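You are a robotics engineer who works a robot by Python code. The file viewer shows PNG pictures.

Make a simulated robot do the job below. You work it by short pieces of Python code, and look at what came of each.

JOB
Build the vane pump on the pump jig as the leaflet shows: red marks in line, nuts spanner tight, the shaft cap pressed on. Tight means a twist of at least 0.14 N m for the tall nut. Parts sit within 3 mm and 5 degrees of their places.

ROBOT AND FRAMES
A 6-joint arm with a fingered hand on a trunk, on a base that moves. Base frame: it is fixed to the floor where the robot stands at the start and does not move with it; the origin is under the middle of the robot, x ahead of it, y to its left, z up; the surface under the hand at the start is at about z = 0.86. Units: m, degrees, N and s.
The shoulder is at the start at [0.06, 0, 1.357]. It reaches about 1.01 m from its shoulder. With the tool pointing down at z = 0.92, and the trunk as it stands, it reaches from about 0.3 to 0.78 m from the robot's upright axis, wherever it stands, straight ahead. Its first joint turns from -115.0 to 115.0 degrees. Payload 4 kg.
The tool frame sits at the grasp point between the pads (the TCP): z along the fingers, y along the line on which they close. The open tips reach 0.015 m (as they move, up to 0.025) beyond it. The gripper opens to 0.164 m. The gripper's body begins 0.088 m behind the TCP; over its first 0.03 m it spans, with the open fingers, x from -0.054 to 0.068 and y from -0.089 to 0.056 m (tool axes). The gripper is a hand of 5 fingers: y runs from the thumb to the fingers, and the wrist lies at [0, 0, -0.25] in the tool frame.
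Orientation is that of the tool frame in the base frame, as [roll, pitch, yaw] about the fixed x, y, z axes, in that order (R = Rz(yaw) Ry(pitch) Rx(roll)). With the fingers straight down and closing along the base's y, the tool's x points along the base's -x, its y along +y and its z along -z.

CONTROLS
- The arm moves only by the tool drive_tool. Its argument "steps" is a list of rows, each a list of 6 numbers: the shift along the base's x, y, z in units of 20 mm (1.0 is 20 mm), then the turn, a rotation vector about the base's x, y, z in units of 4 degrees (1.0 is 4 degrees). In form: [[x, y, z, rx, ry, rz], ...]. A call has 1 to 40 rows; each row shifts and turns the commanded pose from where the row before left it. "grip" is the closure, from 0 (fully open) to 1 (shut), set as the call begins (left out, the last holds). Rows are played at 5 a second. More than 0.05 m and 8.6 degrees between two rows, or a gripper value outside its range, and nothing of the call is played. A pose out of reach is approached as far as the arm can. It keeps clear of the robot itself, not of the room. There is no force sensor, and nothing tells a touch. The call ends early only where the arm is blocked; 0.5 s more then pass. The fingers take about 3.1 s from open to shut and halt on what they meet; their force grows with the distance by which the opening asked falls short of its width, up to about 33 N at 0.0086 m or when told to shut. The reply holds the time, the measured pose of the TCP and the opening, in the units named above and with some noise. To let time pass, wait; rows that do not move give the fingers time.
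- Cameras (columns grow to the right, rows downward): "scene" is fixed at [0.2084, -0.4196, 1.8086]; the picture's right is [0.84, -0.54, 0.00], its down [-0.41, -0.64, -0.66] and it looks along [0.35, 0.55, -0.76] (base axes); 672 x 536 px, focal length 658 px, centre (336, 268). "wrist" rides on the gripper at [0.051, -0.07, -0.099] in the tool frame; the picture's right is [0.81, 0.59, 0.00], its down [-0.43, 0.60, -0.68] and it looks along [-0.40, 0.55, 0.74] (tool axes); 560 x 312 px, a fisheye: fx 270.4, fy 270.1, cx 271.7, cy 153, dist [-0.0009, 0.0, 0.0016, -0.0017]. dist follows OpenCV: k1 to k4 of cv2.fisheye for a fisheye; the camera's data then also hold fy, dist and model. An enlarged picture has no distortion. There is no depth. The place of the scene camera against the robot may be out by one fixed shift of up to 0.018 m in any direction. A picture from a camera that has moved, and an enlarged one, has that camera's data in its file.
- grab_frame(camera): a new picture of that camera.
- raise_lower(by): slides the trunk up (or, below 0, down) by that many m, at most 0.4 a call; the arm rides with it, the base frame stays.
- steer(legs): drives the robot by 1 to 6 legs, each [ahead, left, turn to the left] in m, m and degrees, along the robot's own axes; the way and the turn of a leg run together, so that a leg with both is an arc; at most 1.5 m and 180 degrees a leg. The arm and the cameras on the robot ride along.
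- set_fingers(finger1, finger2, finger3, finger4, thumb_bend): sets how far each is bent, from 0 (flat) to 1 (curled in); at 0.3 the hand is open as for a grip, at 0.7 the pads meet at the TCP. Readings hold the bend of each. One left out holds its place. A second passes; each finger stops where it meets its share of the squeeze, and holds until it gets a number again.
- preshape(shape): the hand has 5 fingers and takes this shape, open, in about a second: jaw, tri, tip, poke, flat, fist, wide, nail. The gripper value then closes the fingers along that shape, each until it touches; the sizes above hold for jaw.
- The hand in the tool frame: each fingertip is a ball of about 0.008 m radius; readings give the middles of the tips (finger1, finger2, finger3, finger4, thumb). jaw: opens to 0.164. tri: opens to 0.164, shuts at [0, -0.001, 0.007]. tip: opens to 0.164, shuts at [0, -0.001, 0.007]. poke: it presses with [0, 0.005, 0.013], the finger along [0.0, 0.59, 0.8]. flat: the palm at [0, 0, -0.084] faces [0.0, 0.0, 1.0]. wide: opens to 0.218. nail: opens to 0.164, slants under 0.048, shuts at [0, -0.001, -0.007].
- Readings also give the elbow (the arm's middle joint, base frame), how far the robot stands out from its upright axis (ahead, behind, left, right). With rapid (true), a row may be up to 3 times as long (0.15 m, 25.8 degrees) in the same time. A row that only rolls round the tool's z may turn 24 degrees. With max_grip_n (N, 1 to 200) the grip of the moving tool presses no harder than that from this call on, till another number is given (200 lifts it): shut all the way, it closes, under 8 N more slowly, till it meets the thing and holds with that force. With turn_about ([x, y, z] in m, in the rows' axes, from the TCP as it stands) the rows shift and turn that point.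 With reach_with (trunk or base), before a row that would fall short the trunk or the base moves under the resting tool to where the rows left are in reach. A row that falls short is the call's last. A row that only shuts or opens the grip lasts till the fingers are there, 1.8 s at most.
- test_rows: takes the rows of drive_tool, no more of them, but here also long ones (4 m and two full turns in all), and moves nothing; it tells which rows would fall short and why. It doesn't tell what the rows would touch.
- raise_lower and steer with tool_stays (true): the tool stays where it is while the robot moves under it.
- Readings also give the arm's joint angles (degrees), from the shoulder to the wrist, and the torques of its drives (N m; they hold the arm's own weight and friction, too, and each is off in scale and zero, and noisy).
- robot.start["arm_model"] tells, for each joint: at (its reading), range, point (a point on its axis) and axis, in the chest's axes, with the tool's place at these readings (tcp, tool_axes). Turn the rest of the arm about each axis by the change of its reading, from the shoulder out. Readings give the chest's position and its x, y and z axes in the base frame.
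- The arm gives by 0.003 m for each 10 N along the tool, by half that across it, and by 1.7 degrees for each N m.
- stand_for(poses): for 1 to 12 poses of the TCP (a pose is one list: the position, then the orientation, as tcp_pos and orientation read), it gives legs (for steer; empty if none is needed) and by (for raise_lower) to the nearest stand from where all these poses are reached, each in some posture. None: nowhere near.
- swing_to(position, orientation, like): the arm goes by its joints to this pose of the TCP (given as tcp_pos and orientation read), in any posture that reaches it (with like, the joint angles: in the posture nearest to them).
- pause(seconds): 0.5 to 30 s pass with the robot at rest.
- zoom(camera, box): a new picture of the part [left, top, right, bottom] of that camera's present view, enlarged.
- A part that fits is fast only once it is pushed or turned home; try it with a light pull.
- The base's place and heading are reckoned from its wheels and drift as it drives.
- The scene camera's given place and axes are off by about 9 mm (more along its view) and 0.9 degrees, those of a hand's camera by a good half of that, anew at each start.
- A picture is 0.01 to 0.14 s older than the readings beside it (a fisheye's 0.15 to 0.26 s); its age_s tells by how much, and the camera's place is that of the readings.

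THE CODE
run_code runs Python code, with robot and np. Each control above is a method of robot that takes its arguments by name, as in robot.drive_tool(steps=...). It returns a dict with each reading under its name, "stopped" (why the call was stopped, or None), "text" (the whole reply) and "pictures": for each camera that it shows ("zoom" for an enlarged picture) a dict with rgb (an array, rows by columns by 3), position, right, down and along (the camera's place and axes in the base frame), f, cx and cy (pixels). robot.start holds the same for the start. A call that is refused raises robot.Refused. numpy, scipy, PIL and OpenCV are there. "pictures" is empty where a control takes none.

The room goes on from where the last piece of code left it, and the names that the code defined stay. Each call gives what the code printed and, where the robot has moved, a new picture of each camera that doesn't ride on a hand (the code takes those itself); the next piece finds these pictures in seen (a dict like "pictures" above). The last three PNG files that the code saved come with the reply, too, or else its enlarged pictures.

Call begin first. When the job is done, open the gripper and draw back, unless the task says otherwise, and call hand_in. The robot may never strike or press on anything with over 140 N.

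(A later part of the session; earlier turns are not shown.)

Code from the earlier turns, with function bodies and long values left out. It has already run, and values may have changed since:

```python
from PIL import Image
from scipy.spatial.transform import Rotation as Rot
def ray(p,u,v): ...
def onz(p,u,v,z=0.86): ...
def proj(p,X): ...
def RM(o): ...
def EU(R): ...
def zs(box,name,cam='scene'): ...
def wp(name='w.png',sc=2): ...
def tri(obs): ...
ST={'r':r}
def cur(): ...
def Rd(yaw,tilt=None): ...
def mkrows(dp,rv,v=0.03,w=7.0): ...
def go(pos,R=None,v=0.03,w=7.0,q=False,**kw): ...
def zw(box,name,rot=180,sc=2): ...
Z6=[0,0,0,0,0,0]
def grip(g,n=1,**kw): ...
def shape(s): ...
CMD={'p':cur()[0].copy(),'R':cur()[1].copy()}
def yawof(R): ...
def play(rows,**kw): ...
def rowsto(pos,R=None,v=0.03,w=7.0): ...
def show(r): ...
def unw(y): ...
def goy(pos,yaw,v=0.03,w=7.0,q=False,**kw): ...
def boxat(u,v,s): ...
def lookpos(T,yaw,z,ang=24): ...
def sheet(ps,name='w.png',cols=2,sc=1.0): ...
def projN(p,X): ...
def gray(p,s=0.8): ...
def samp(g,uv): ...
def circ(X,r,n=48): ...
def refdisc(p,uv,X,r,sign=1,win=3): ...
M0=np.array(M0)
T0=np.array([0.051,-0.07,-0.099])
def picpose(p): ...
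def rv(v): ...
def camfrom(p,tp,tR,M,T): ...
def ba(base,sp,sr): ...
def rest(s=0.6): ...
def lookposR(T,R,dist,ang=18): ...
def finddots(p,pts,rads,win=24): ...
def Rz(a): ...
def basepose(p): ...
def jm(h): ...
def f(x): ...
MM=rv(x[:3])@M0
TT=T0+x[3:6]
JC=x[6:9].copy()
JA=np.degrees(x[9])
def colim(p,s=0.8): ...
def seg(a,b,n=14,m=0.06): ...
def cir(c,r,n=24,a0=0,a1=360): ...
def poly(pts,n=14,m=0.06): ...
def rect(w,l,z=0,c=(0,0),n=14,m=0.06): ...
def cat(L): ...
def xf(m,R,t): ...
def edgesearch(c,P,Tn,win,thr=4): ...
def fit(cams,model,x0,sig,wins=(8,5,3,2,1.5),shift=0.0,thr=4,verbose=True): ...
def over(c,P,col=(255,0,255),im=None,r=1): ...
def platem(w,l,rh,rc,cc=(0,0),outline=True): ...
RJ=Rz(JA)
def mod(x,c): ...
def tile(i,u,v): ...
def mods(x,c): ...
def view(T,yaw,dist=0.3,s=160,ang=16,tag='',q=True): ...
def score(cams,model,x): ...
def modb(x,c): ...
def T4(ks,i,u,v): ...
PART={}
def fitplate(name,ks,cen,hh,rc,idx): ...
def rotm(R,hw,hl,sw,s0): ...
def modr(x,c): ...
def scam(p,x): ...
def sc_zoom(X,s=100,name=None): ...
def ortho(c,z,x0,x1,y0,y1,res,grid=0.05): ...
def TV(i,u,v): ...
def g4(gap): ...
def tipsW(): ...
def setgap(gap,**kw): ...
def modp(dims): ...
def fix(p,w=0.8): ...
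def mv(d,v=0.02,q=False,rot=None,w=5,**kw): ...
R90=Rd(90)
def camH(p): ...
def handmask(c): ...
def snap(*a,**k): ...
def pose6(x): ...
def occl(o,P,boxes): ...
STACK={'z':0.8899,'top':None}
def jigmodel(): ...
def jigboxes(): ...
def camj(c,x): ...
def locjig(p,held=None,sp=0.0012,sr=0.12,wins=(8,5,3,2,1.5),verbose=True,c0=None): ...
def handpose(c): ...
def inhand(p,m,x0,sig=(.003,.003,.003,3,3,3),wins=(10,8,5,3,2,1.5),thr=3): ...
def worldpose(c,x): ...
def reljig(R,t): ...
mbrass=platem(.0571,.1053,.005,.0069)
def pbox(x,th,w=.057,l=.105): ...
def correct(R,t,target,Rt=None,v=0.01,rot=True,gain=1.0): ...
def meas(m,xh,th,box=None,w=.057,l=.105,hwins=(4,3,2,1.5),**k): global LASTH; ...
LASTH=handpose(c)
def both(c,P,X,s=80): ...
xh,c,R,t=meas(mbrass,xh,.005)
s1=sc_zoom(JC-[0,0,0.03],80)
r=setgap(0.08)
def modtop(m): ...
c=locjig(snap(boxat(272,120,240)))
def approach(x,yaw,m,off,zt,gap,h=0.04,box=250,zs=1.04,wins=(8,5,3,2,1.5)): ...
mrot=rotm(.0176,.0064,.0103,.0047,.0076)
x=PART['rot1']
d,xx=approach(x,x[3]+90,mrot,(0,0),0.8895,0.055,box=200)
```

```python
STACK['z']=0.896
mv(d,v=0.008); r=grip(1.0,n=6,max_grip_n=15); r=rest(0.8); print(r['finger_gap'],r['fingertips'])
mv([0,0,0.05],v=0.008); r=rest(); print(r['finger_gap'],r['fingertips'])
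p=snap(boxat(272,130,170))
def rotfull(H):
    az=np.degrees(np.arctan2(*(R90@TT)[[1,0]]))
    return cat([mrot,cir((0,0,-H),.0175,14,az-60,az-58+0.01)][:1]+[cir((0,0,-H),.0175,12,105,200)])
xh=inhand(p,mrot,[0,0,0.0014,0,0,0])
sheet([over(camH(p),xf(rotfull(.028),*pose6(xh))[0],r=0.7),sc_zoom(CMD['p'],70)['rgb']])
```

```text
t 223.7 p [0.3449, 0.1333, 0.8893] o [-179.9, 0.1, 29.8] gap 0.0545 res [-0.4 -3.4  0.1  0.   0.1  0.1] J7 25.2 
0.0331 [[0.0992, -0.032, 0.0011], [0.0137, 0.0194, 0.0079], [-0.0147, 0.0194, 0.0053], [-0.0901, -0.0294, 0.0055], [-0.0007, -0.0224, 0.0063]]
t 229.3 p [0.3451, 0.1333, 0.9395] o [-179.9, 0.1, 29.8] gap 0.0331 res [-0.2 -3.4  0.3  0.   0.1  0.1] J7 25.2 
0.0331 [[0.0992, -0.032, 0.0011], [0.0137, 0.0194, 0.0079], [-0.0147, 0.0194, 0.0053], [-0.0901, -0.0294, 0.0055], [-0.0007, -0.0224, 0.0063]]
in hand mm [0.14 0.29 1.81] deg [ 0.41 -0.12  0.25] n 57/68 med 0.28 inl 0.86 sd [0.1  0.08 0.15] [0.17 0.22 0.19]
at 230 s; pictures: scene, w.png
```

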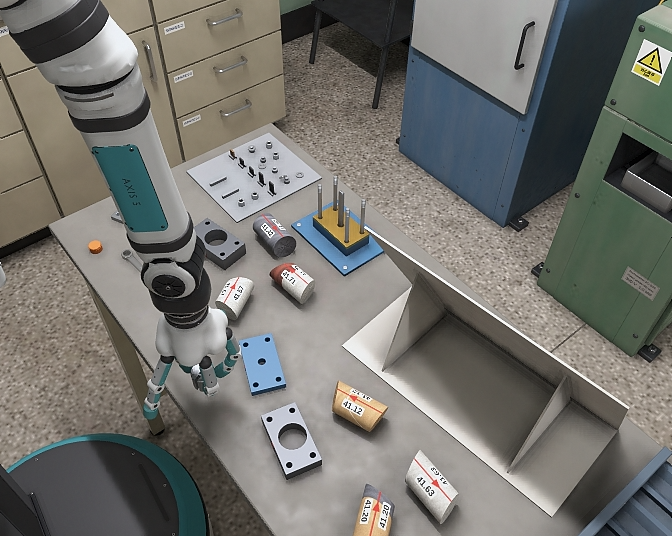

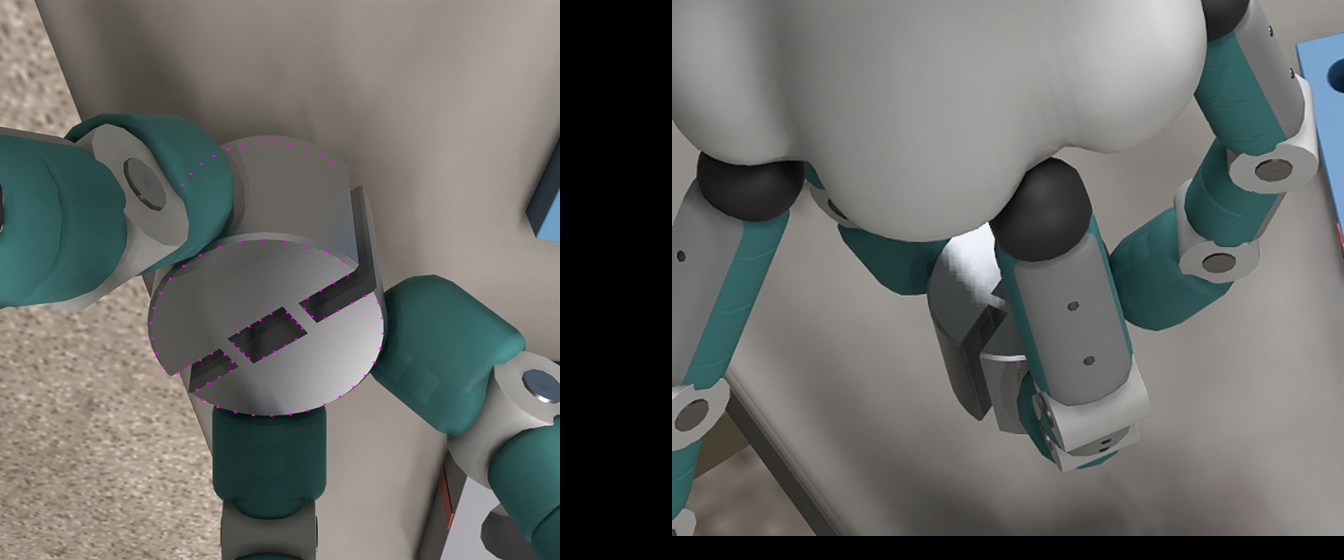

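```python
mv([0,0,1.06-CMD['p'][2]],q=True)
goy([0.55,0.3,1.06],70,q=True)
goy([JC[0],JC[1]+0.003,1.03],JA+90,v=0.02)
def meas2(m,xh,boxes,hbox=None,jbox=None,hwins=(4,3,2,1.5),hs=(.001,.001,.001,1,0.5,0.5),**k):
    global LASTH,PH
    rest(); PH=snap(hbox or boxat(272,130,170)); p=snap(jbox or boxat(272,130,260))
    xh=inhand(PH,m,xh,sig=hs,wins=hwins); c=locjig(p,boxes(xh),**k); R,t=worldpose(c,xh); LASTH=handpose(c)
    d,a=reljig(R,t); print('  REL mm',(d*1000).round(2),'deg',a.round(2),' hand-CMD',((LASTH[1]-CMD['p'])*1000).round(1),'tq',ST['r']['joint torques'][1:6:2])
    return xh,c,R,t
rb=lambda H:(lambda x:pbox(x,H,.034,.034))
xh,c,R,t=meas2(mrot,xh,rb(.028))
correct(R,t,[0,0,0.035]); xh,c,R,t=meas2(mrot,xh,rb(.028))
both(c,xf(mrot,R,t)[0],JC+[0,0,0.01],70)
```

```text
t 236.6 p [0.7253, 0.3125, 1.0317] o [179.7, 0.2, 95.0] gap 0.0329 res [-0.3 -4.8  1.7 -0.2 -0.3  0.2] J7 -6.7 
in hand mm [0.15 0.17 1.71] deg [ 0.93 -0.05 -0.11] n 51/68 med 0.27 inl 0.82 sd [0.1  0.09 0.15] [0.17 0.21 0.22]
jig d(mm) [ 0.2  -0.55 -0.42] deg [-0.21 -0.36 -0.17] n 115/182 med 0.25 inl 0.78 sd [0.08 0.06 0.1 ]
  REL mm [-0.16 -0.21 51.13] deg [-0.19 -0.38  0.92]  hand-CMD [-0.3 -3.4  0.3] tq [-25.32, -9.56, -0.24]
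in hand mm [-0.21 -0.04  2.11] deg [ 0.06  0.33 -0.22] n 44/68 med 0.14 inl 0.82 sd [0.17 0.13 0.25] [0.18 0.24 0.25]
jig d(mm) [-0.2  -1.    0.41] deg [ 0.01 -0.09 -0.12] n 113/180 med 0.26 inl 0.74 sd [0.06 0.05 0.09]
  REL mm [ 0.15 -1.45 36.69] deg [ 0.42  0.05 -0.79]  hand-CMD [ 0.3 -4.6  1.6] tq [-25.96, -9.93, -0.05]
at 239 s; pictures: scene, w.png
```

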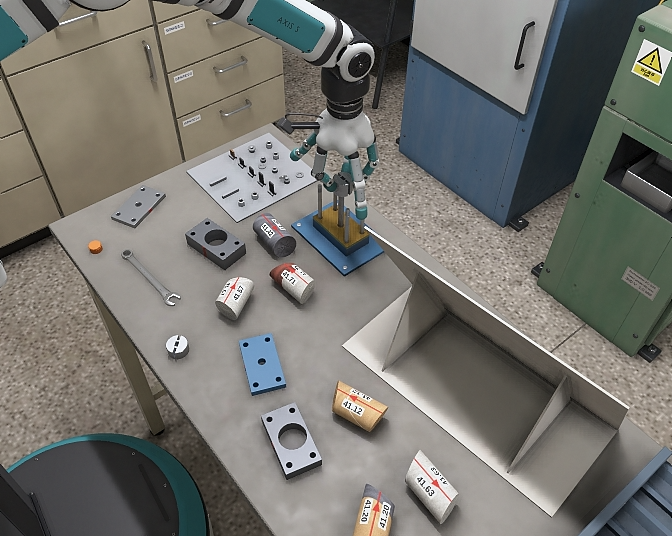

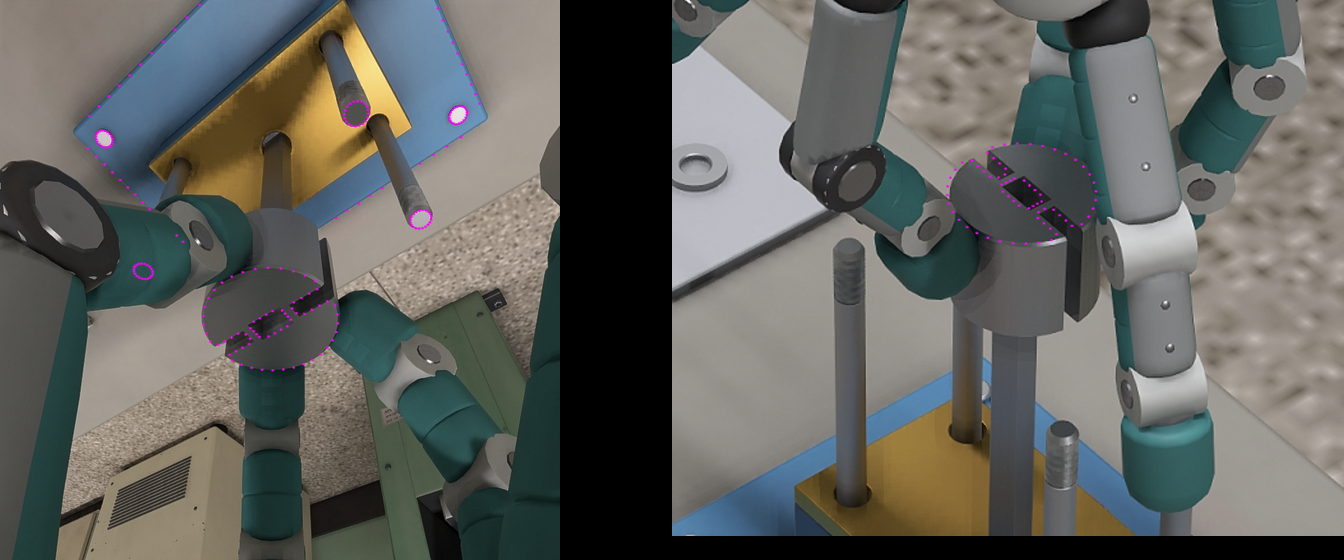

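```python
for it in range(3):
    d,a=reljig(R,t)
    dd=RJ@np.array([-d[0],-d[1],0.033-d[2]]); mv(dd,rot=[0,0,-a[2]*0.5],q=True); print('moved',dd*1000,ST['r']['tcp_pos'])
    xh,c,R,t=meas2(mrot,xh,rb(.028))
play([Z6]); xh,c,R,t=meas2(mrot,xh,rb(.028))
```

```text
moved [-0.2709  1.4277 -3.687 ] [0.7258, 0.3151, 1.0118]
in hand mm [0.02 0.01 1.76] deg [ 0.75  0.26 -0.49] n 43/68 med 0.17 inl 0.91 sd [0.13 0.11 0.19] [0.17 0.22 0.24]
jig d(mm) [-0.07 -0.91  0.05] deg [-0.04 -0.17 -0.17] n 115/180 med 0.27 inl 0.78 sd [0.07 0.05 0.09]
  REL mm [-0.57 -0.28 32.62] deg [ 0.32 -0.16  0.41]  hand-CMD [-0.4 -5.   1.6] tq [-25.95, -10.05, -0.07]
moved [0.5463 0.3281 0.3806] [0.7253, 0.3157, 1.0122]
in hand mm [ 0.01 -0.    1.76] deg [ 0.75  0.25 -0.61] n 43/68 med 0.18 inl 0.88 sd [0.13 0.11 0.2 ] [0.17 0.22 0.24]
jig d(mm) [-0.03 -1.86  0.38] deg [-0.03 -0.1  -0.13] n 123/189 med 0.23 inl 0.75 sd [0.06 0.05 0.08]
  REL mm [-0.05  1.09 32.84] deg [ 0.29 -0.23  0.4 ]  hand-CMD [-0.6 -3.9  1.4] tq [-26.04, -9.83, -0.04]
moved [ 0.1464 -1.0785  0.1563] [0.7258, 0.315, 1.0132]
in hand mm [ 0.11 -0.08  1.62] deg [ 0.67  0.14 -0.78] n 43/68 med 0.16 inl 0.91 sd [0.13 0.11 0.2 ] [0.17 0.22 0.25]
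jig d(mm) [-0.42 -1.1   1.41] deg [-0.1  -0.14 -0.17] n 119/184 med 0.21 inl 0.77 sd [0.05 0.05 0.08]
  REL mm [-0.02  0.03 32.92] deg [ 0.16 -0.35 -0.17]  hand-CMD [-0.7 -3.8  1.5] tq [-26.27, -9.84, -0.06]
in hand mm [ 0.14 -0.11  1.58] deg [ 0.66  0.1  -0.85] n 43/68 med 0.17 inl 0.88 sd [0.13 0.11 0.19] [0.17 0.22 0.25]
jig d(mm) [-0.4  -1.06  1.42] deg [-0.11 -0.14 -0.17] n 120/184 med 0.20 inl 0.78 sd [0.05 0.04 0.08]
  REL mm [ 0.05  0.03 32.89] deg [ 0.11 -0.42 -0.18]  hand-CMD [-0.7 -3.8  1.5] tq [-25.96, -9.8, -0.04]
at 244 s; pictures: scene, 354_zoom.png, 357_zoom.png, 358_zoom.png
```

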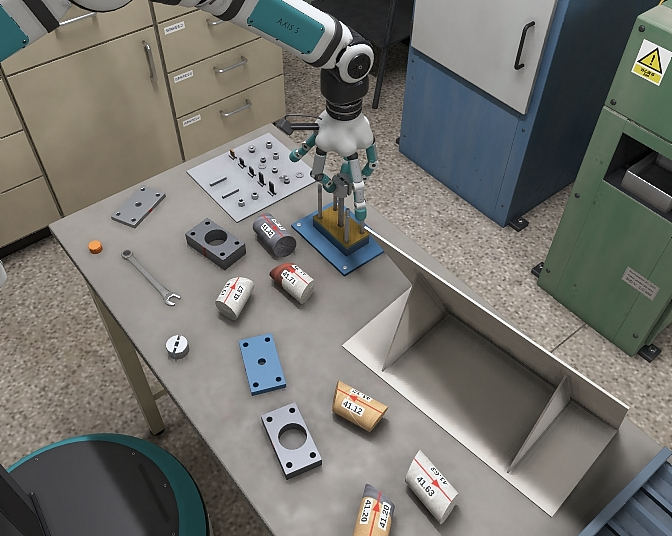

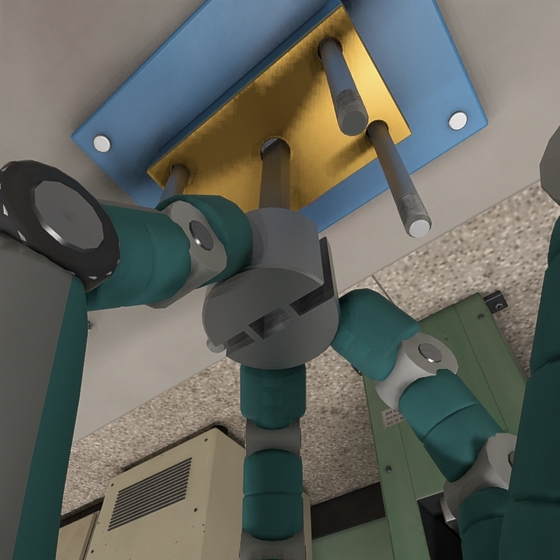

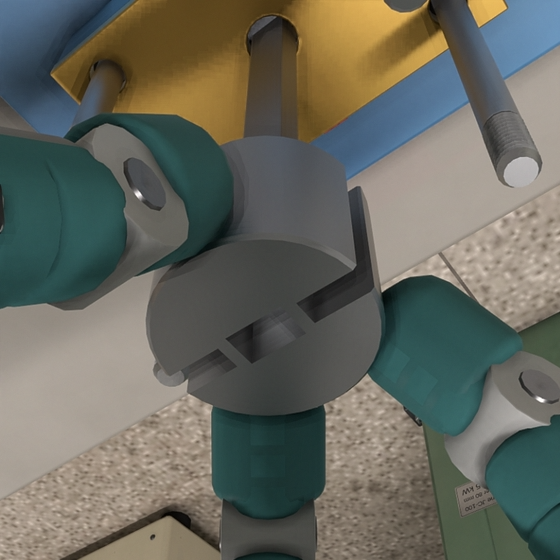

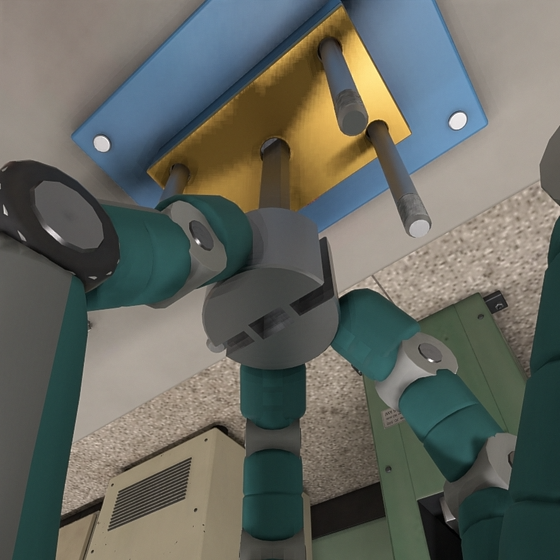

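```python
mv([0,0,-0.011],v=0.0015); xh,c,R,t=meas2(mrot,xh,rb(.028))
both(c,xf(mrot,R,t)[0],JC+[0,0,0.0],70)
```

```text
t 245.4 p [0.7258, 0.3145, 1.0024] o [-179.4, -0.1, 94.1] gap 0.0327 res [-0.4 -3.7  2.7 -0.1  0.2  0.2] J7 -5.9 
in hand mm [-0.08 -0.02  1.64] deg [ 0.84  0.49 -0.3 ] n 47/68 med 0.16 inl 0.81 sd [0.13 0.11 0.19] [0.18 0.24 0.24]
jig d(mm) [-0.94 -1.2   1.4 ] deg [-0.06 -0.14 -0.12] n 132/199 med 0.21 inl 0.79 sd [0.05 0.04 0.06]
  REL mm [ 0.11 -0.25 22.42] deg [ 0.5   0.24 -0.01]  hand-CMD [-0.4 -4.1  2. ] tq [-26.49, -10.7, -0.69]
at 246 s; pictures: scene, w.png
```

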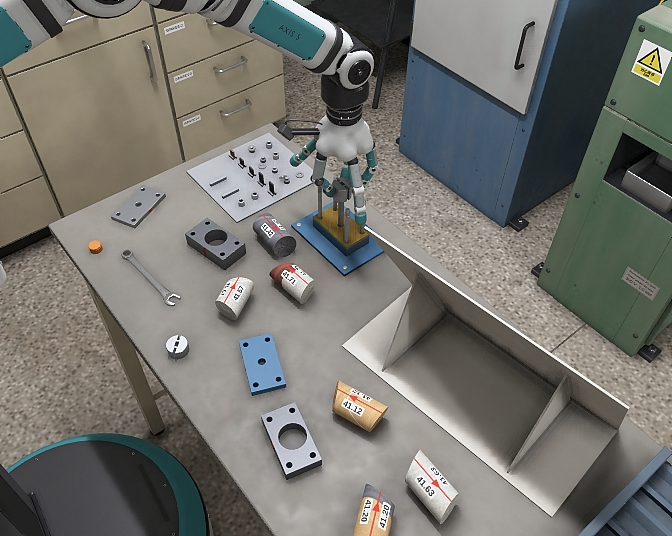

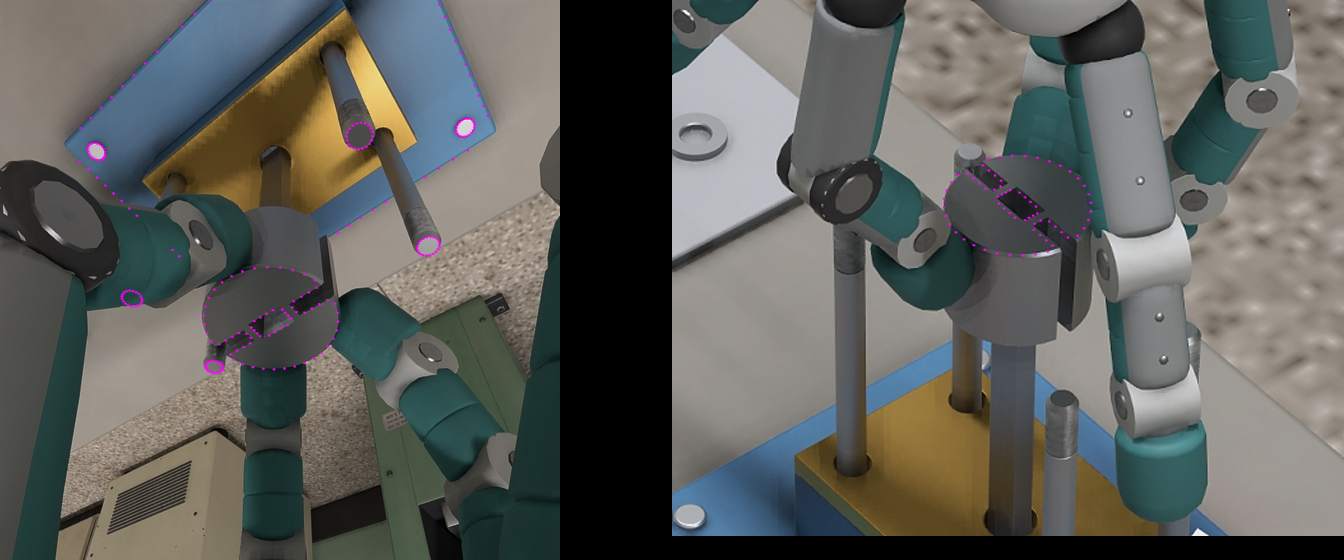

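```python
for dz in (-0.02,-0.03,-0.025):
    mv([0,0,dz],v=0.003,q=True); xh,c,R,t=meas2(mrot,xh,rb(.028))
    if abs(xh[2]-0.0017)>0.002: break
both(c,xf(mrot,R,t)[0],JC+[0,0,-0.04],70)
```

```text
in hand mm [-0.67  0.23  1.83] deg [ 1.28  0.44 -0.83] n 44/68 med 0.20 inl 0.80 sd [0.13 0.11 0.19] [0.18 0.25 0.22]
jig d(mm) [ 0.97 -1.01  0.67] deg [ 0.05 -0.08 -0.09] n 143/199 med 0.32 inl 0.76 sd [0.04 0.03 0.05]
  REL mm [-0.42  0.24  1.51] deg [ 0.44 -0.34  0.43]  hand-CMD [-0.3 -3.9  0.9] tq [-26.87, -10.48, -0.69]
in hand mm [-0.79 -0.23  1.5 ] deg [ 0.53  0.49 -0.96] n 38/68 med 0.15 inl 0.92 sd [0.11 0.09 0.16] [0.17 0.23 0.2 ]
jig d(mm) [-0.25 -1.57  0.27] deg [-0.14  0.11 -0.19] n 116/214 med 0.38 inl 0.77 sd [0.03 0.02 0.04]
  REL mm [ -0.26   0.22 -29.52] deg [ 0.47 -0.32 -0.35]  hand-CMD [-0.1 -3.4  0.1] tq [-27.3, -10.46, -0.47]
in hand mm [-0.56 -0.23  1.71] deg [ 1.38  0.51 -0.99] n 33/68 med 0.12 inl 0.91 sd [0.12 0.1  0.17] [0.18 0.25 0.23]
jig d(mm) [ 0.16 -0.53  0.04] deg [-0.02 -0.16 -0.14] n 69/216 med 0.23 inl 0.80 sd [0.03 0.02 0.06]
  REL mm [ -0.35  -0.02 -54.1 ] deg [ 0.58 -0.58  0.56]  hand-CMD [-0.4 -3.7  0.4] tq [-25.06, -8.12, -0.08]
at 254 s; pictures: scene, w.png
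```

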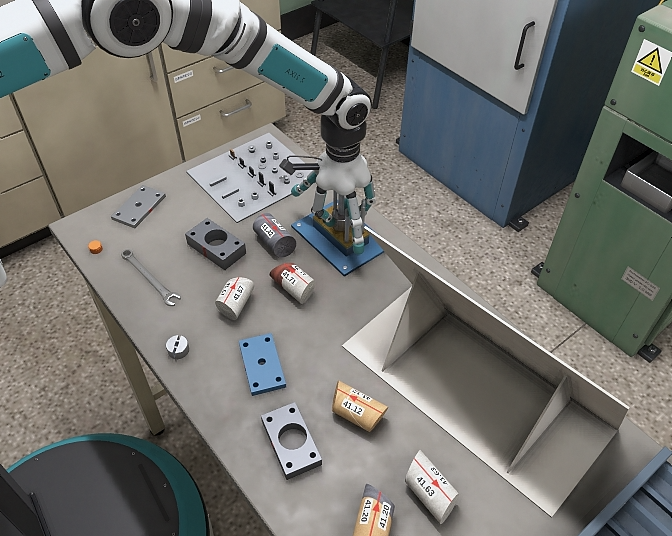

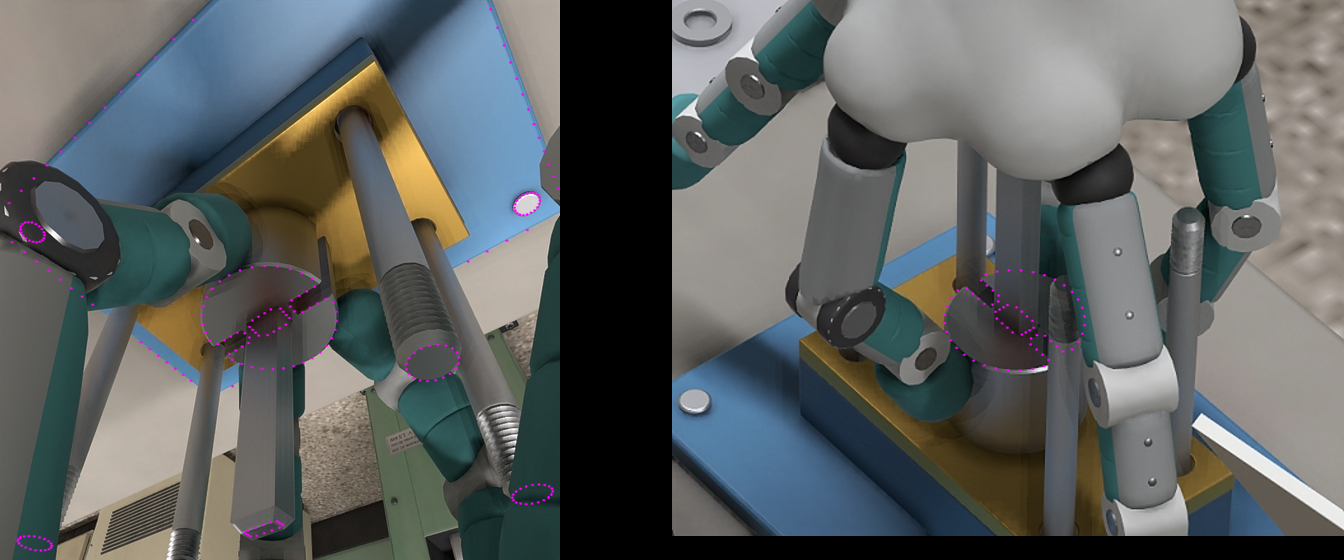

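```python
mv([0,0,-0.001],v=0.001,q=True); print(rest()['joint torques'])
setgap(0.052); rest(); mv([0,0,0.10],v=0.015); rest()
c=locjig(snap(boxat(272,115,220)))
xx,inf=fit([c],modtop(mrot),[JC[0],JC[1],0.926,JA],[.001,.001,.002,2],wins=(5,4,3,2,1.5)); print(RJ.T@(xx[:3]-JC))
xb2,inf=fit([c],modtop(mbrass),[JC[0],JC[1],0.896,JA],[.001,.001,.002,1],wins=(4,3,2,1.5))
both(c,modtop(mrot)(xx,c)[0],JC+[0,0,-0.05],70)
```

```text
[1.72, -23.84, 0.35, -8.23, 0.01, -0.21, 0.25]
t 259.1 p [0.7257, 0.314, 1.0241] o [-179.5, 0.0, 94.1] gap 0.0536 res [-0.5 -4.2  0.4 -0.2  0.1  0.2] J7 -6.0 
jig d(mm) [-0.09 -1.45  0.98] deg [-0.02 -0.15 -0.08] n 151/230 med 0.33 inl 0.74 sd [0.05 0.04 0.07]
fit [0.7246 0.3146 0.9298 5.0859] n 50/68 med 0.15 inl 0.76
[-0.001   0.0004 -0.0512]
fit [0.7253 0.314  0.8969 4.7239] n 96/188 med 0.21 inl 0.86
at 260 s; pictures: scene, w.png
```

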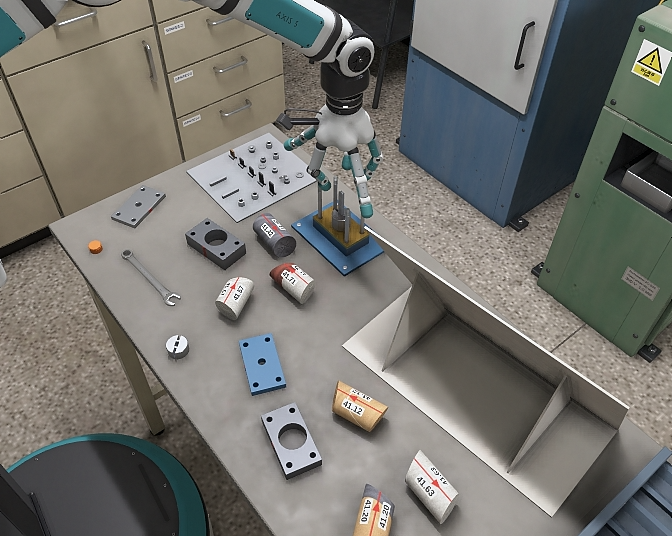

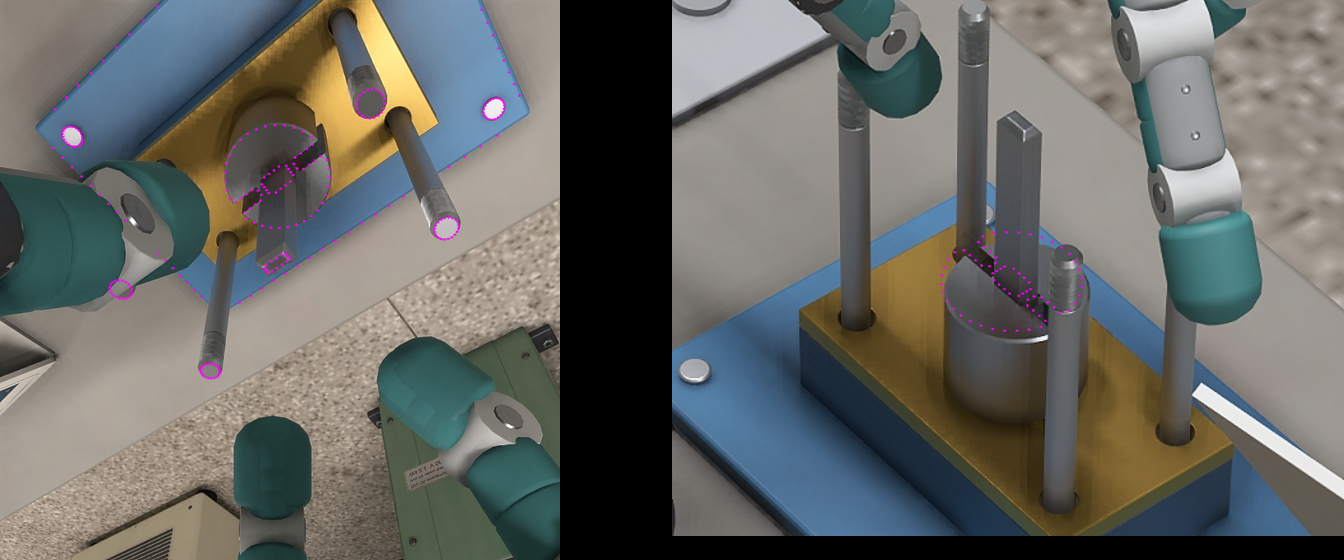

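```python
STACK['z']=0.896
WO={'t':np.zeros(3),'R':np.eye(3)}
def picpose(p):
    if 'raw' not in p:
        Rc=np.c_[p['right'],p['down'],p['along']]; U,_,Vt=np.linalg.svd(Rc); Rc=U@Vt; R=Rc@M0.T
        p['raw']=(WO['R']@(p['position']-R@T0)+WO['t'],WO['R']@R)
    return p['raw']
def cur():
    r=ST['r']; return WO['R']@np.array(r['tcp_pos'],float)+WO['t'],WO['R']@RM(r['orientation'])
def fix(p,w=1.0):
    tp,tR=picpose(p); return camfrom(p,tp*w+p['cp']*(1-w),tR,MM,TT)
def resync():
    p,R=cur(); CMD['p']=p.copy(); CMD['R']=R.copy()
def register(yaws=(JA+90,JA+130),z=1.04,sp=0.004,sr=0.4):
    "look at the jig and fold the mean offset of the readings into the world frame"
    D=[]
    for yaw in yaws:
        goy([JC[0],JC[1],z],yaw,q=True); rest(); p=snap(boxat(272,115,240)); c0=fix(p)
        c=locjig(p,sp=sp,sr=sr,wins=(16,12,8,5,3,2,1.5)); (R0,p0),(R1,p1)=handpose(c0),handpose(c)
        D.append(np.r_[p1-p0,np.degrees(Rot.from_matrix(R1@R0.T).as_rotvec()[2])])
    D=np.mean(D,0); Q=Rz(D[3]); piv=np.array([JC[0],JC[1],0]); t=piv+np.r_[D[:2],0]-Q@piv
    WO['R']=Q@WO['R']; WO['t']=Q@WO['t']+t; CMD['p']=Q@CMD['p']+t; CMD['R']=Q@CMD['R']; print('registered',D*[1000,1000,1000,1]); return c
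goy([JC[0],JC[1]-0.03,1.2],JA+90,q=True); setgap(0.1)
r=robot.steer(legs=[[0,0.07,0]]); ST['r']=r; print(r['robot x, y, heading'],r['tcp_pos'],r['stopped']); rest(); resync()
c=register(); sheet([over(c,c['vis'],r=0.7)])
```

```text
[-0.0023, 0.4021, -0.1] [0.7247, 0.3514, 1.2008] None
jig d(mm) [ 0.28 -2.92  0.8 ] deg [-0.03 -0.12 -0.18] n 145/230 med 0.29 inl 0.75 sd [0.06 0.05 0.09]
jig d(mm) [ 0.57 -2.26  0.49] deg [-0.09 -0.1  -0.06] n 182/248 med 0.29 inl 0.85 sd [0.06 0.05 0.08]
registered [ 0.4244 -2.5884  0.6476 -0.1162]
at 269 s; pictures: scene, w.png
```

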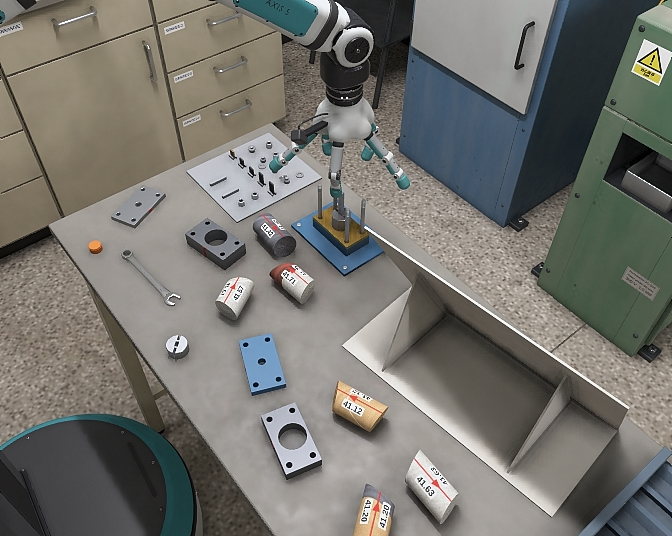

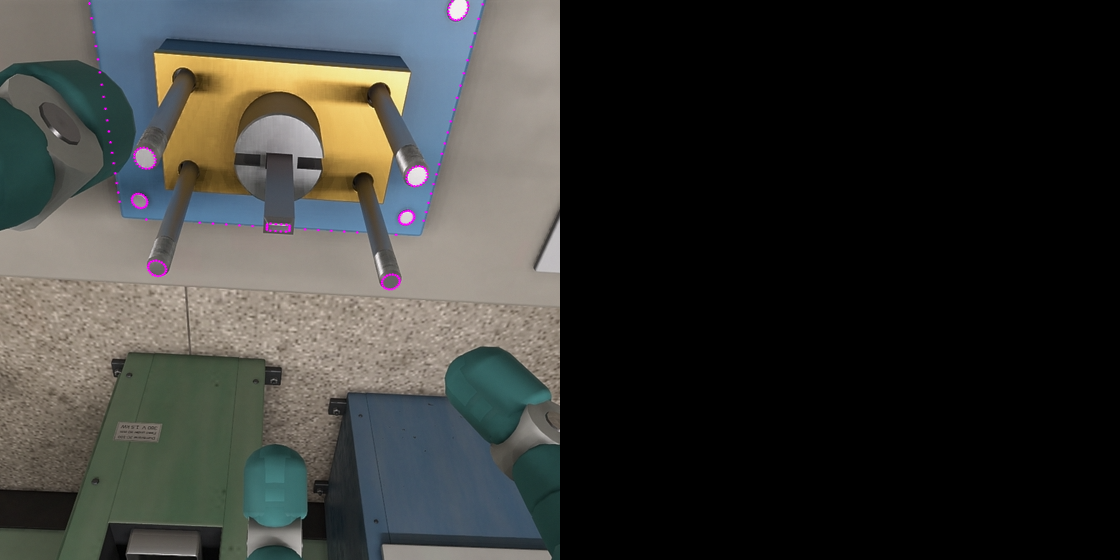

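```python
def sheet(ps,name='w.png',cols=2,sc=1.0):
    ims=[p['rgb'] if isinstance(p,dict) else p for p in ps]; cols=min(cols,len(ims)); R_=[]
    for i in range(0,len(ims),cols):
        h=max(a.shape[0] for a in ims[i:i+cols]); R_.append(np.hstack([np.pad(a,((0,h-a.shape[0]),(0,0),(0,0))) for a in ims[i:i+cols]]))
    w=max(a.shape[1] for a in R_); im=Image.fromarray(np.vstack([np.pad(a,((0,0),(0,w-a.shape[1]),(0,0))) for a in R_]))
    sc=min(sc,1800/im.width)
    if sc!=1: im=im.resize((int(im.width*sc),int(im.height*sc)),Image.LANCZOS)
    im.save(name)
mring=platem(.0574,.1054,.0047,.022,(-0.003,0))
x=PART['ring1']; d,xx=approach(x,x[3]+90,mring,(-0.004,0),0.888,0.076,h=0.045,box=290); print(ST['r']['joint angles'],tipsW())
```

```text
fit [   0.5063    0.4201    0.8901 -164.0836] n 176/188 med 0.21 inl 0.94
shift [ -0.7325  -4.6613 -44.9666] yaw err -0.0443300860629563
[-2.6, 48.6, 0.0, 114.8, -0.3, 16.6, 166.8] [[0.5694 0.3227 0.9435]
 [0.4753 0.3856 0.9258]
 [0.4608 0.4374 0.9271]
 [0.5066 0.54   0.944 ]
 [0.547  0.4334 0.9254]]
at 280 s; pictures: scene, w.png
```

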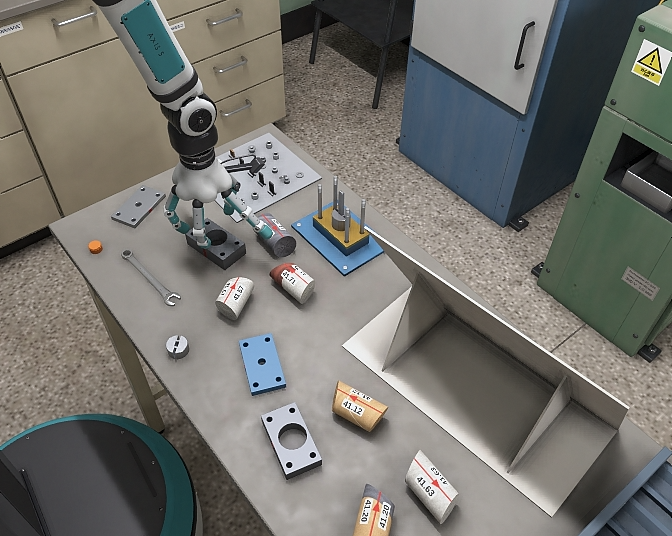

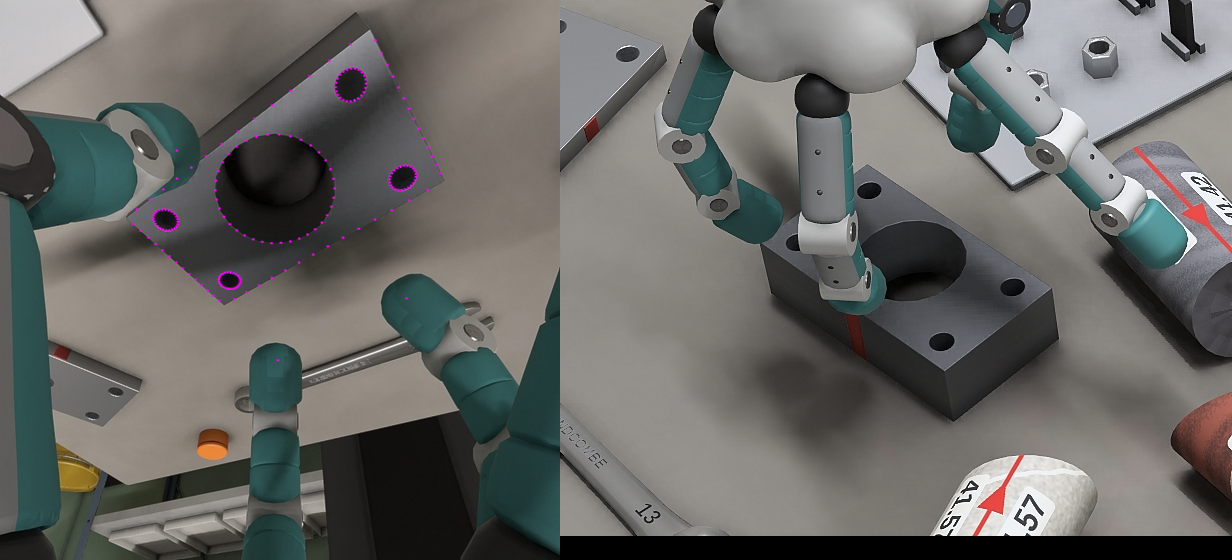

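```python
r=robot.set_fingers(finger1=0.28,finger4=0.28); ST['r']=r; print(r['fingertips'])
mv(d,v=0.008); print(rest()['joint torques']); s1=sc_zoom(CMD['p'],110)
r=grip(1.0,n=6,max_grip_n=25); r=rest(0.8); print(r['finger_gap'],r['fingertips'])
mv([0,0,0.05],v=0.006); r=rest(); print(r['finger_gap'],r['fingertips'],r['joint torques'])
p=snap(boxat(272,140,290)); xh=inhand(p,mring,[-0.005,0,0.002,0,0,0])
sheet([over(camH(p),xf(mring,*pose6(xh))[0],r=0.7),s1,sc_zoom(CMD['p'],110)['rgb']],cols=3,sc=0.8)
```

```text
[[0.0941, -0.0303, 0.0026], [0.0267, 0.0366, 0.0072], [-0.0271, 0.0363, 0.0059], [-0.0924, -0.0301, 0.004], [0.0005, -0.0455, 0.0076]]
t 283.2 p [0.5027, 0.4197, 0.8885] o [179.8, 0.0, -73.7] gap 0.0743 res [ 0.9  0.9  0.5 -0.1  0.2  0.2] J7 166.3 
[0.44, -19.06, 0.54, -3.82, 0.34, -0.16, 0.24]
0.0608 [[0.0938, -0.0312, 0.0025], [0.0195, 0.0301, 0.0059], [-0.0196, 0.0301, 0.0052], [-0.0892, -0.0292, 0.0057], [0.0001, -0.0381, 0.0054]]
t 289.2 p [0.5018, 0.4191, 0.9391] o [179.8, 0.0, -73.7] gap 0.0596 res [ 0.   0.3  1.1 -0.1  0.2  0.2] J7 166.2 
0.0596 [[0.0938, -0.0312, 0.0025], [0.0217, 0.029, 0.006], [-0.021, 0.0289, 0.0053], [-0.0892, -0.0292, 0.0057], [-0.0002, -0.0391, 0.0071]] [0.52, -22.05, 0.59, -5.94, 0.37, -0.23, 0.25]
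in hand mm [-5.8  -0.    1.84] deg [-0.24  0.44 -0.68] n 167/188 med 0.24 inl 0.89 sd [0.03 0.02 0.06] [0.04 0.06 0.07]
at 290 s; pictures: scene, w.png
```

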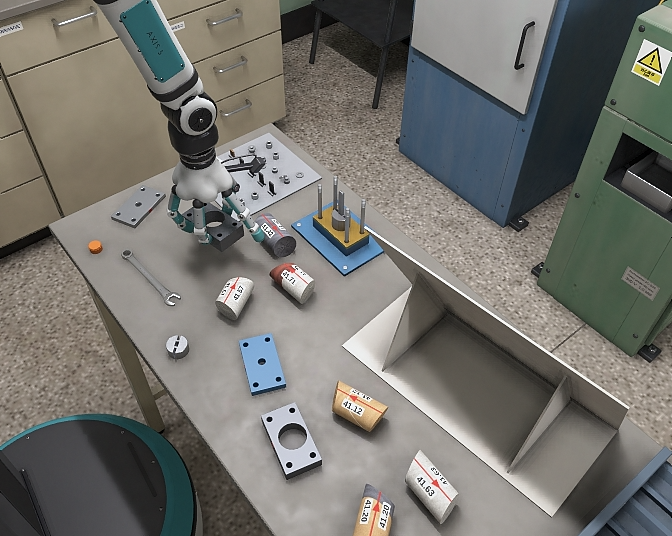

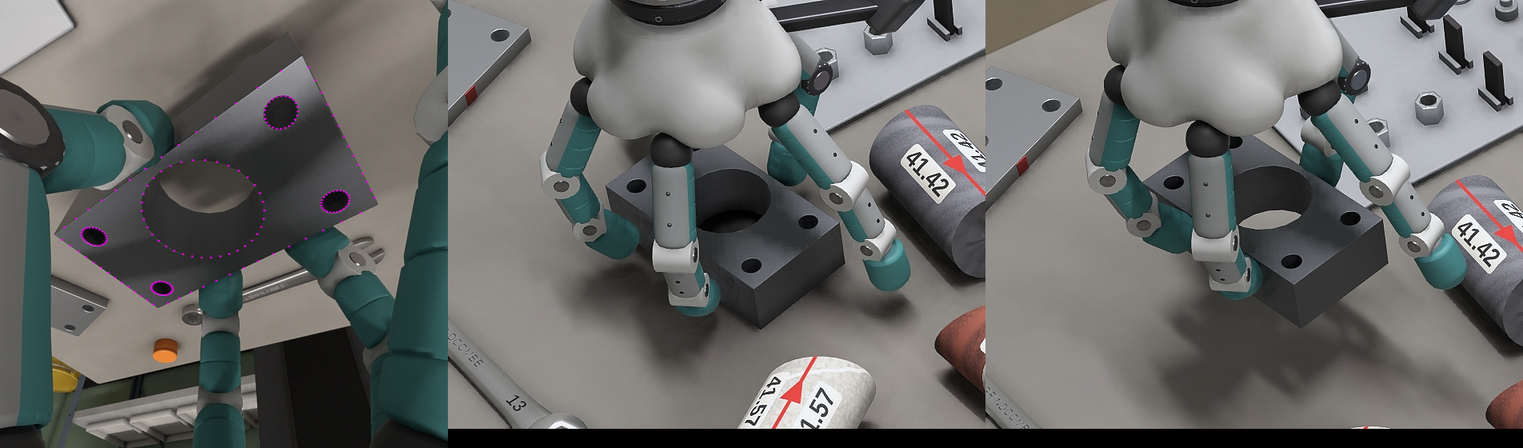

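```python
mv([0,0,1.05-CMD['p'][2]],v=0.02,q=True)
goy([0.6,0.36,1.05],JA+90,v=0.02,w=6,q=True)
goy([JC[0]+0.0058,JC[1],1.035],JA+90,v=0.015,q=True)
def servo(m,xh,th,z,n=3,tol=0.35,**k):
    for it in range(n+1):
        xh,c,R,t=meas(m,xh,th,**k); d,a=reljig(R,t)
        if it==n or (np.hypot(*d[:2])<tol/1000 and abs(d[2]-z)<0.0015 and abs(a[2])<0.3 and np.hypot(*a[:2])<0.6): break
        correct(R,t,[0,0,z])
    return xh,c,R,t
xh,c,R,t=servo(mring,xh,.030,0.036)
both(c,xf(mring,R,t)[0],JC+[0,0,0.0],90)
```

```text
in hand mm [-6.22 -0.05  0.74] deg [ 0.04  0.86 -0.28] n 175/188 med 0.22 inl 0.86 sd [0.03 0.03 0.05] [0.04 0.05 0.07]
jig d(mm) [-0.44  0.27  0.52] deg [ 0.05 -0.02 -0.18] n 65/110 med 0.25 inl 0.77 sd [0.35 0.35 0.15]
  REL mm [ 0.22  0.47 55.87] deg [ 0.66 -0.21 -0.39]  hand-CMD [0.6 1.  1. ] tq [-31.11, -12.66, 0.01]
in hand mm [-6.21 -0.04  0.69] deg [ 0.04  0.87 -0.29] n 172/188 med 0.23 inl 0.87 sd [0.03 0.03 0.05] [0.04 0.06 0.07]
jig d(mm) [0.13 0.14 0.67] deg [ 0.02 -0.02 -0.06] n 63/110 med 0.24 inl 0.79 sd [0.31 0.32 0.13]
  REL mm [ 0.68  0.27 37.09] deg [ 0.07 -0.21  0.12]  hand-CMD [1.2 1.3 2.2] tq [-30.94, -12.65, -0.01]
in hand mm [-6.22 -0.05  0.69] deg [ 0.05  0.88 -0.3 ] n 172/188 med 0.22 inl 0.84 sd [0.03 0.03 0.05] [0.04 0.06 0.07]
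jig d(mm) [-0.81  0.24  1.06] deg [ 0.01  0.01 -0.11] n 65/110 med 0.28 inl 0.77 sd [0.31 0.32 0.13]
  REL mm [ 0.16 -0.36 35.38] deg [0.4  0.28 0.11]  hand-CMD [1.4 1.  1.5] tq [-31.39, -12.56, 0.02]
in hand mm [-6.28  0.03  0.79] deg [ 0.01  0.53 -0.42] n 176/188 med 0.23 inl 0.86 sd [0.03 0.03 0.05] [0.04 0.06 0.07]
jig d(mm) [-0.86  1.13  1.14] deg [ 0.04  0.01 -0.04] n 64/110 med 0.20 inl 0.73 sd [0.3  0.31 0.13]
  REL mm [-0.13  0.46 35.86] deg [-0.31 -0.34  0.07]  hand-CMD [1.3 1.4 1.3] tq [-31.1, -12.47, -0.01]
at 306 s; pictures: scene, w.png
```

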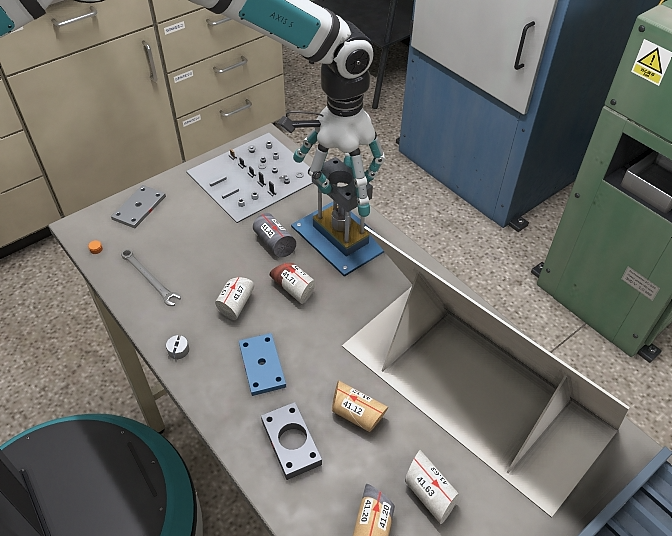

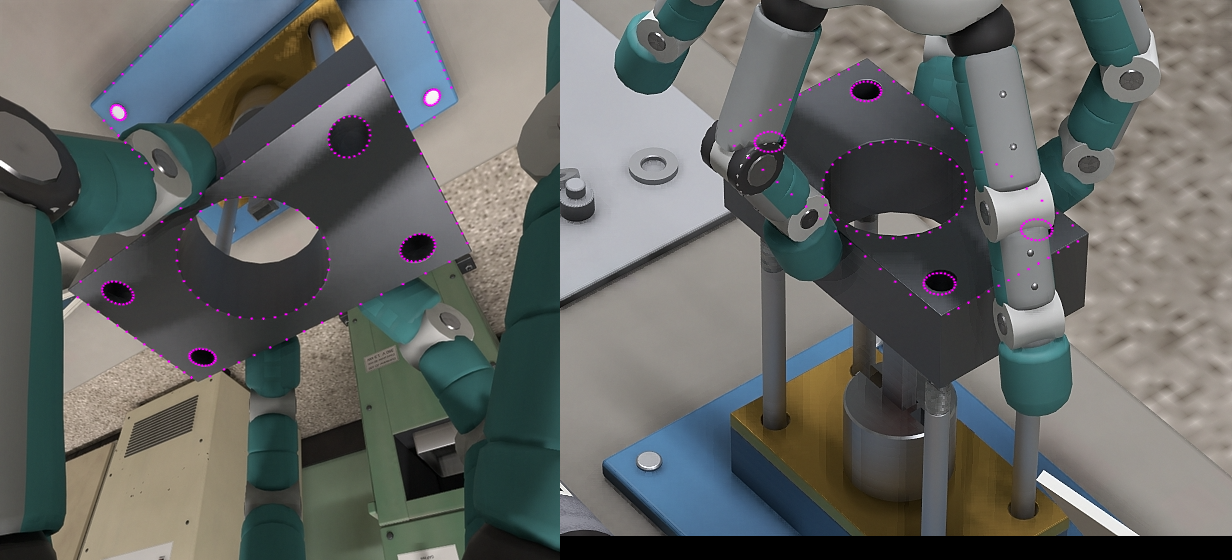

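```python
def descend(m,xh,th,zs,R,t,v=0.003,lim=0.002):
    for z in zs:
        d,a=reljig(R,t); x0=xh.copy()
        mv(RJ@np.array([-d[0]*0.6,-d[1]*0.6,z-d[2]]),v=v,q=True); xh,c,R,t=meas(m,xh,th)
        if xh[2]-x0[2]>lim or np.abs(xh[4:]-x0[4:]).max()>2 or abs(reljig(R,t)[0][2]-z)>0.003: print('HALT'); break
    return xh,c,R,t
xh,c,R,t=descend(mring,xh,.030,[0.022,-0.002,-0.028,-0.052],R,t)
both(c,xf(mring,R,t)[0],JC+[0,0,-0.04],90)
```

```text
in hand mm [-6.29 -0.03  0.77] deg [ 0.    0.65 -0.54] n 168/188 med 0.22 inl 0.86 sd [0.04 0.03 0.05] [0.04 0.06 0.08]
jig d(mm) [-0.29  0.85 -0.25] deg [ 0.05 -0.03 -0.13] n 64/110 med 0.21 inl 0.81 sd [0.28 0.28 0.12]
  REL mm [-0.43 -0.74 21.7 ] deg [-0.15 -0.42  0.12]  hand-CMD [1.  0.5 1. ] tq [-31.0, -12.32, 0.0]
in hand mm [-6.33  0.1   0.69] deg [-0.06  0.52 -0.58] n 157/188 med 0.34 inl 0.78 sd [0.04 0.03 0.06] [0.04 0.07 0.09]
jig d(mm) [-1.16 -0.2   1.7 ] deg [-0.11  0.03 -0.06] n 136/206 med 0.33 inl 0.79 sd [0.03 0.03 0.05]
  REL mm [ 0.11  1.08 -3.24] deg [-0.4  -0.47  0.06]  hand-CMD [ 1.2  1.8 -0.1] tq [-31.24, -12.31, -0.03]
in hand mm [-6.49  0.2   1.09] deg [ 0.    0.82 -0.31] n 139/188 med 0.31 inl 0.81 sd [0.04 0.02 0.06] [0.04 0.07 0.09]
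jig d(mm) [-0.46 -0.55 -0.  ] deg [-0.01  0.03  0.06] n 117/204 med 0.35 inl 0.75 sd [0.03 0.03 0.04]
  REL mm [ -0.33   0.14 -27.41] deg [-0.07 -0.21  0.24]  hand-CMD [1.1 1.4 0.1] tq [-31.59, -12.05, -0.02]
in hand mm [-6.45  0.2   0.97] deg [-0.    0.82 -0.3 ] n 133/188 med 0.27 inl 0.81 sd [0.04 0.02 0.06] [0.04 0.07 0.09]
jig d(mm) [0.06 1.31 0.52] deg [ 0.04 -0.   -0.04] n 81/203 med 0.33 inl 0.81 sd [0.03 0.03 0.03]
  REL mm [ -0.81   0.29 -51.33] deg [-0.06 -0.26  0.15]  hand-CMD [0.3 1.6 0.9] tq [-31.57, -11.82, -0.04]
at 316 s; pictures: scene, w.png
```

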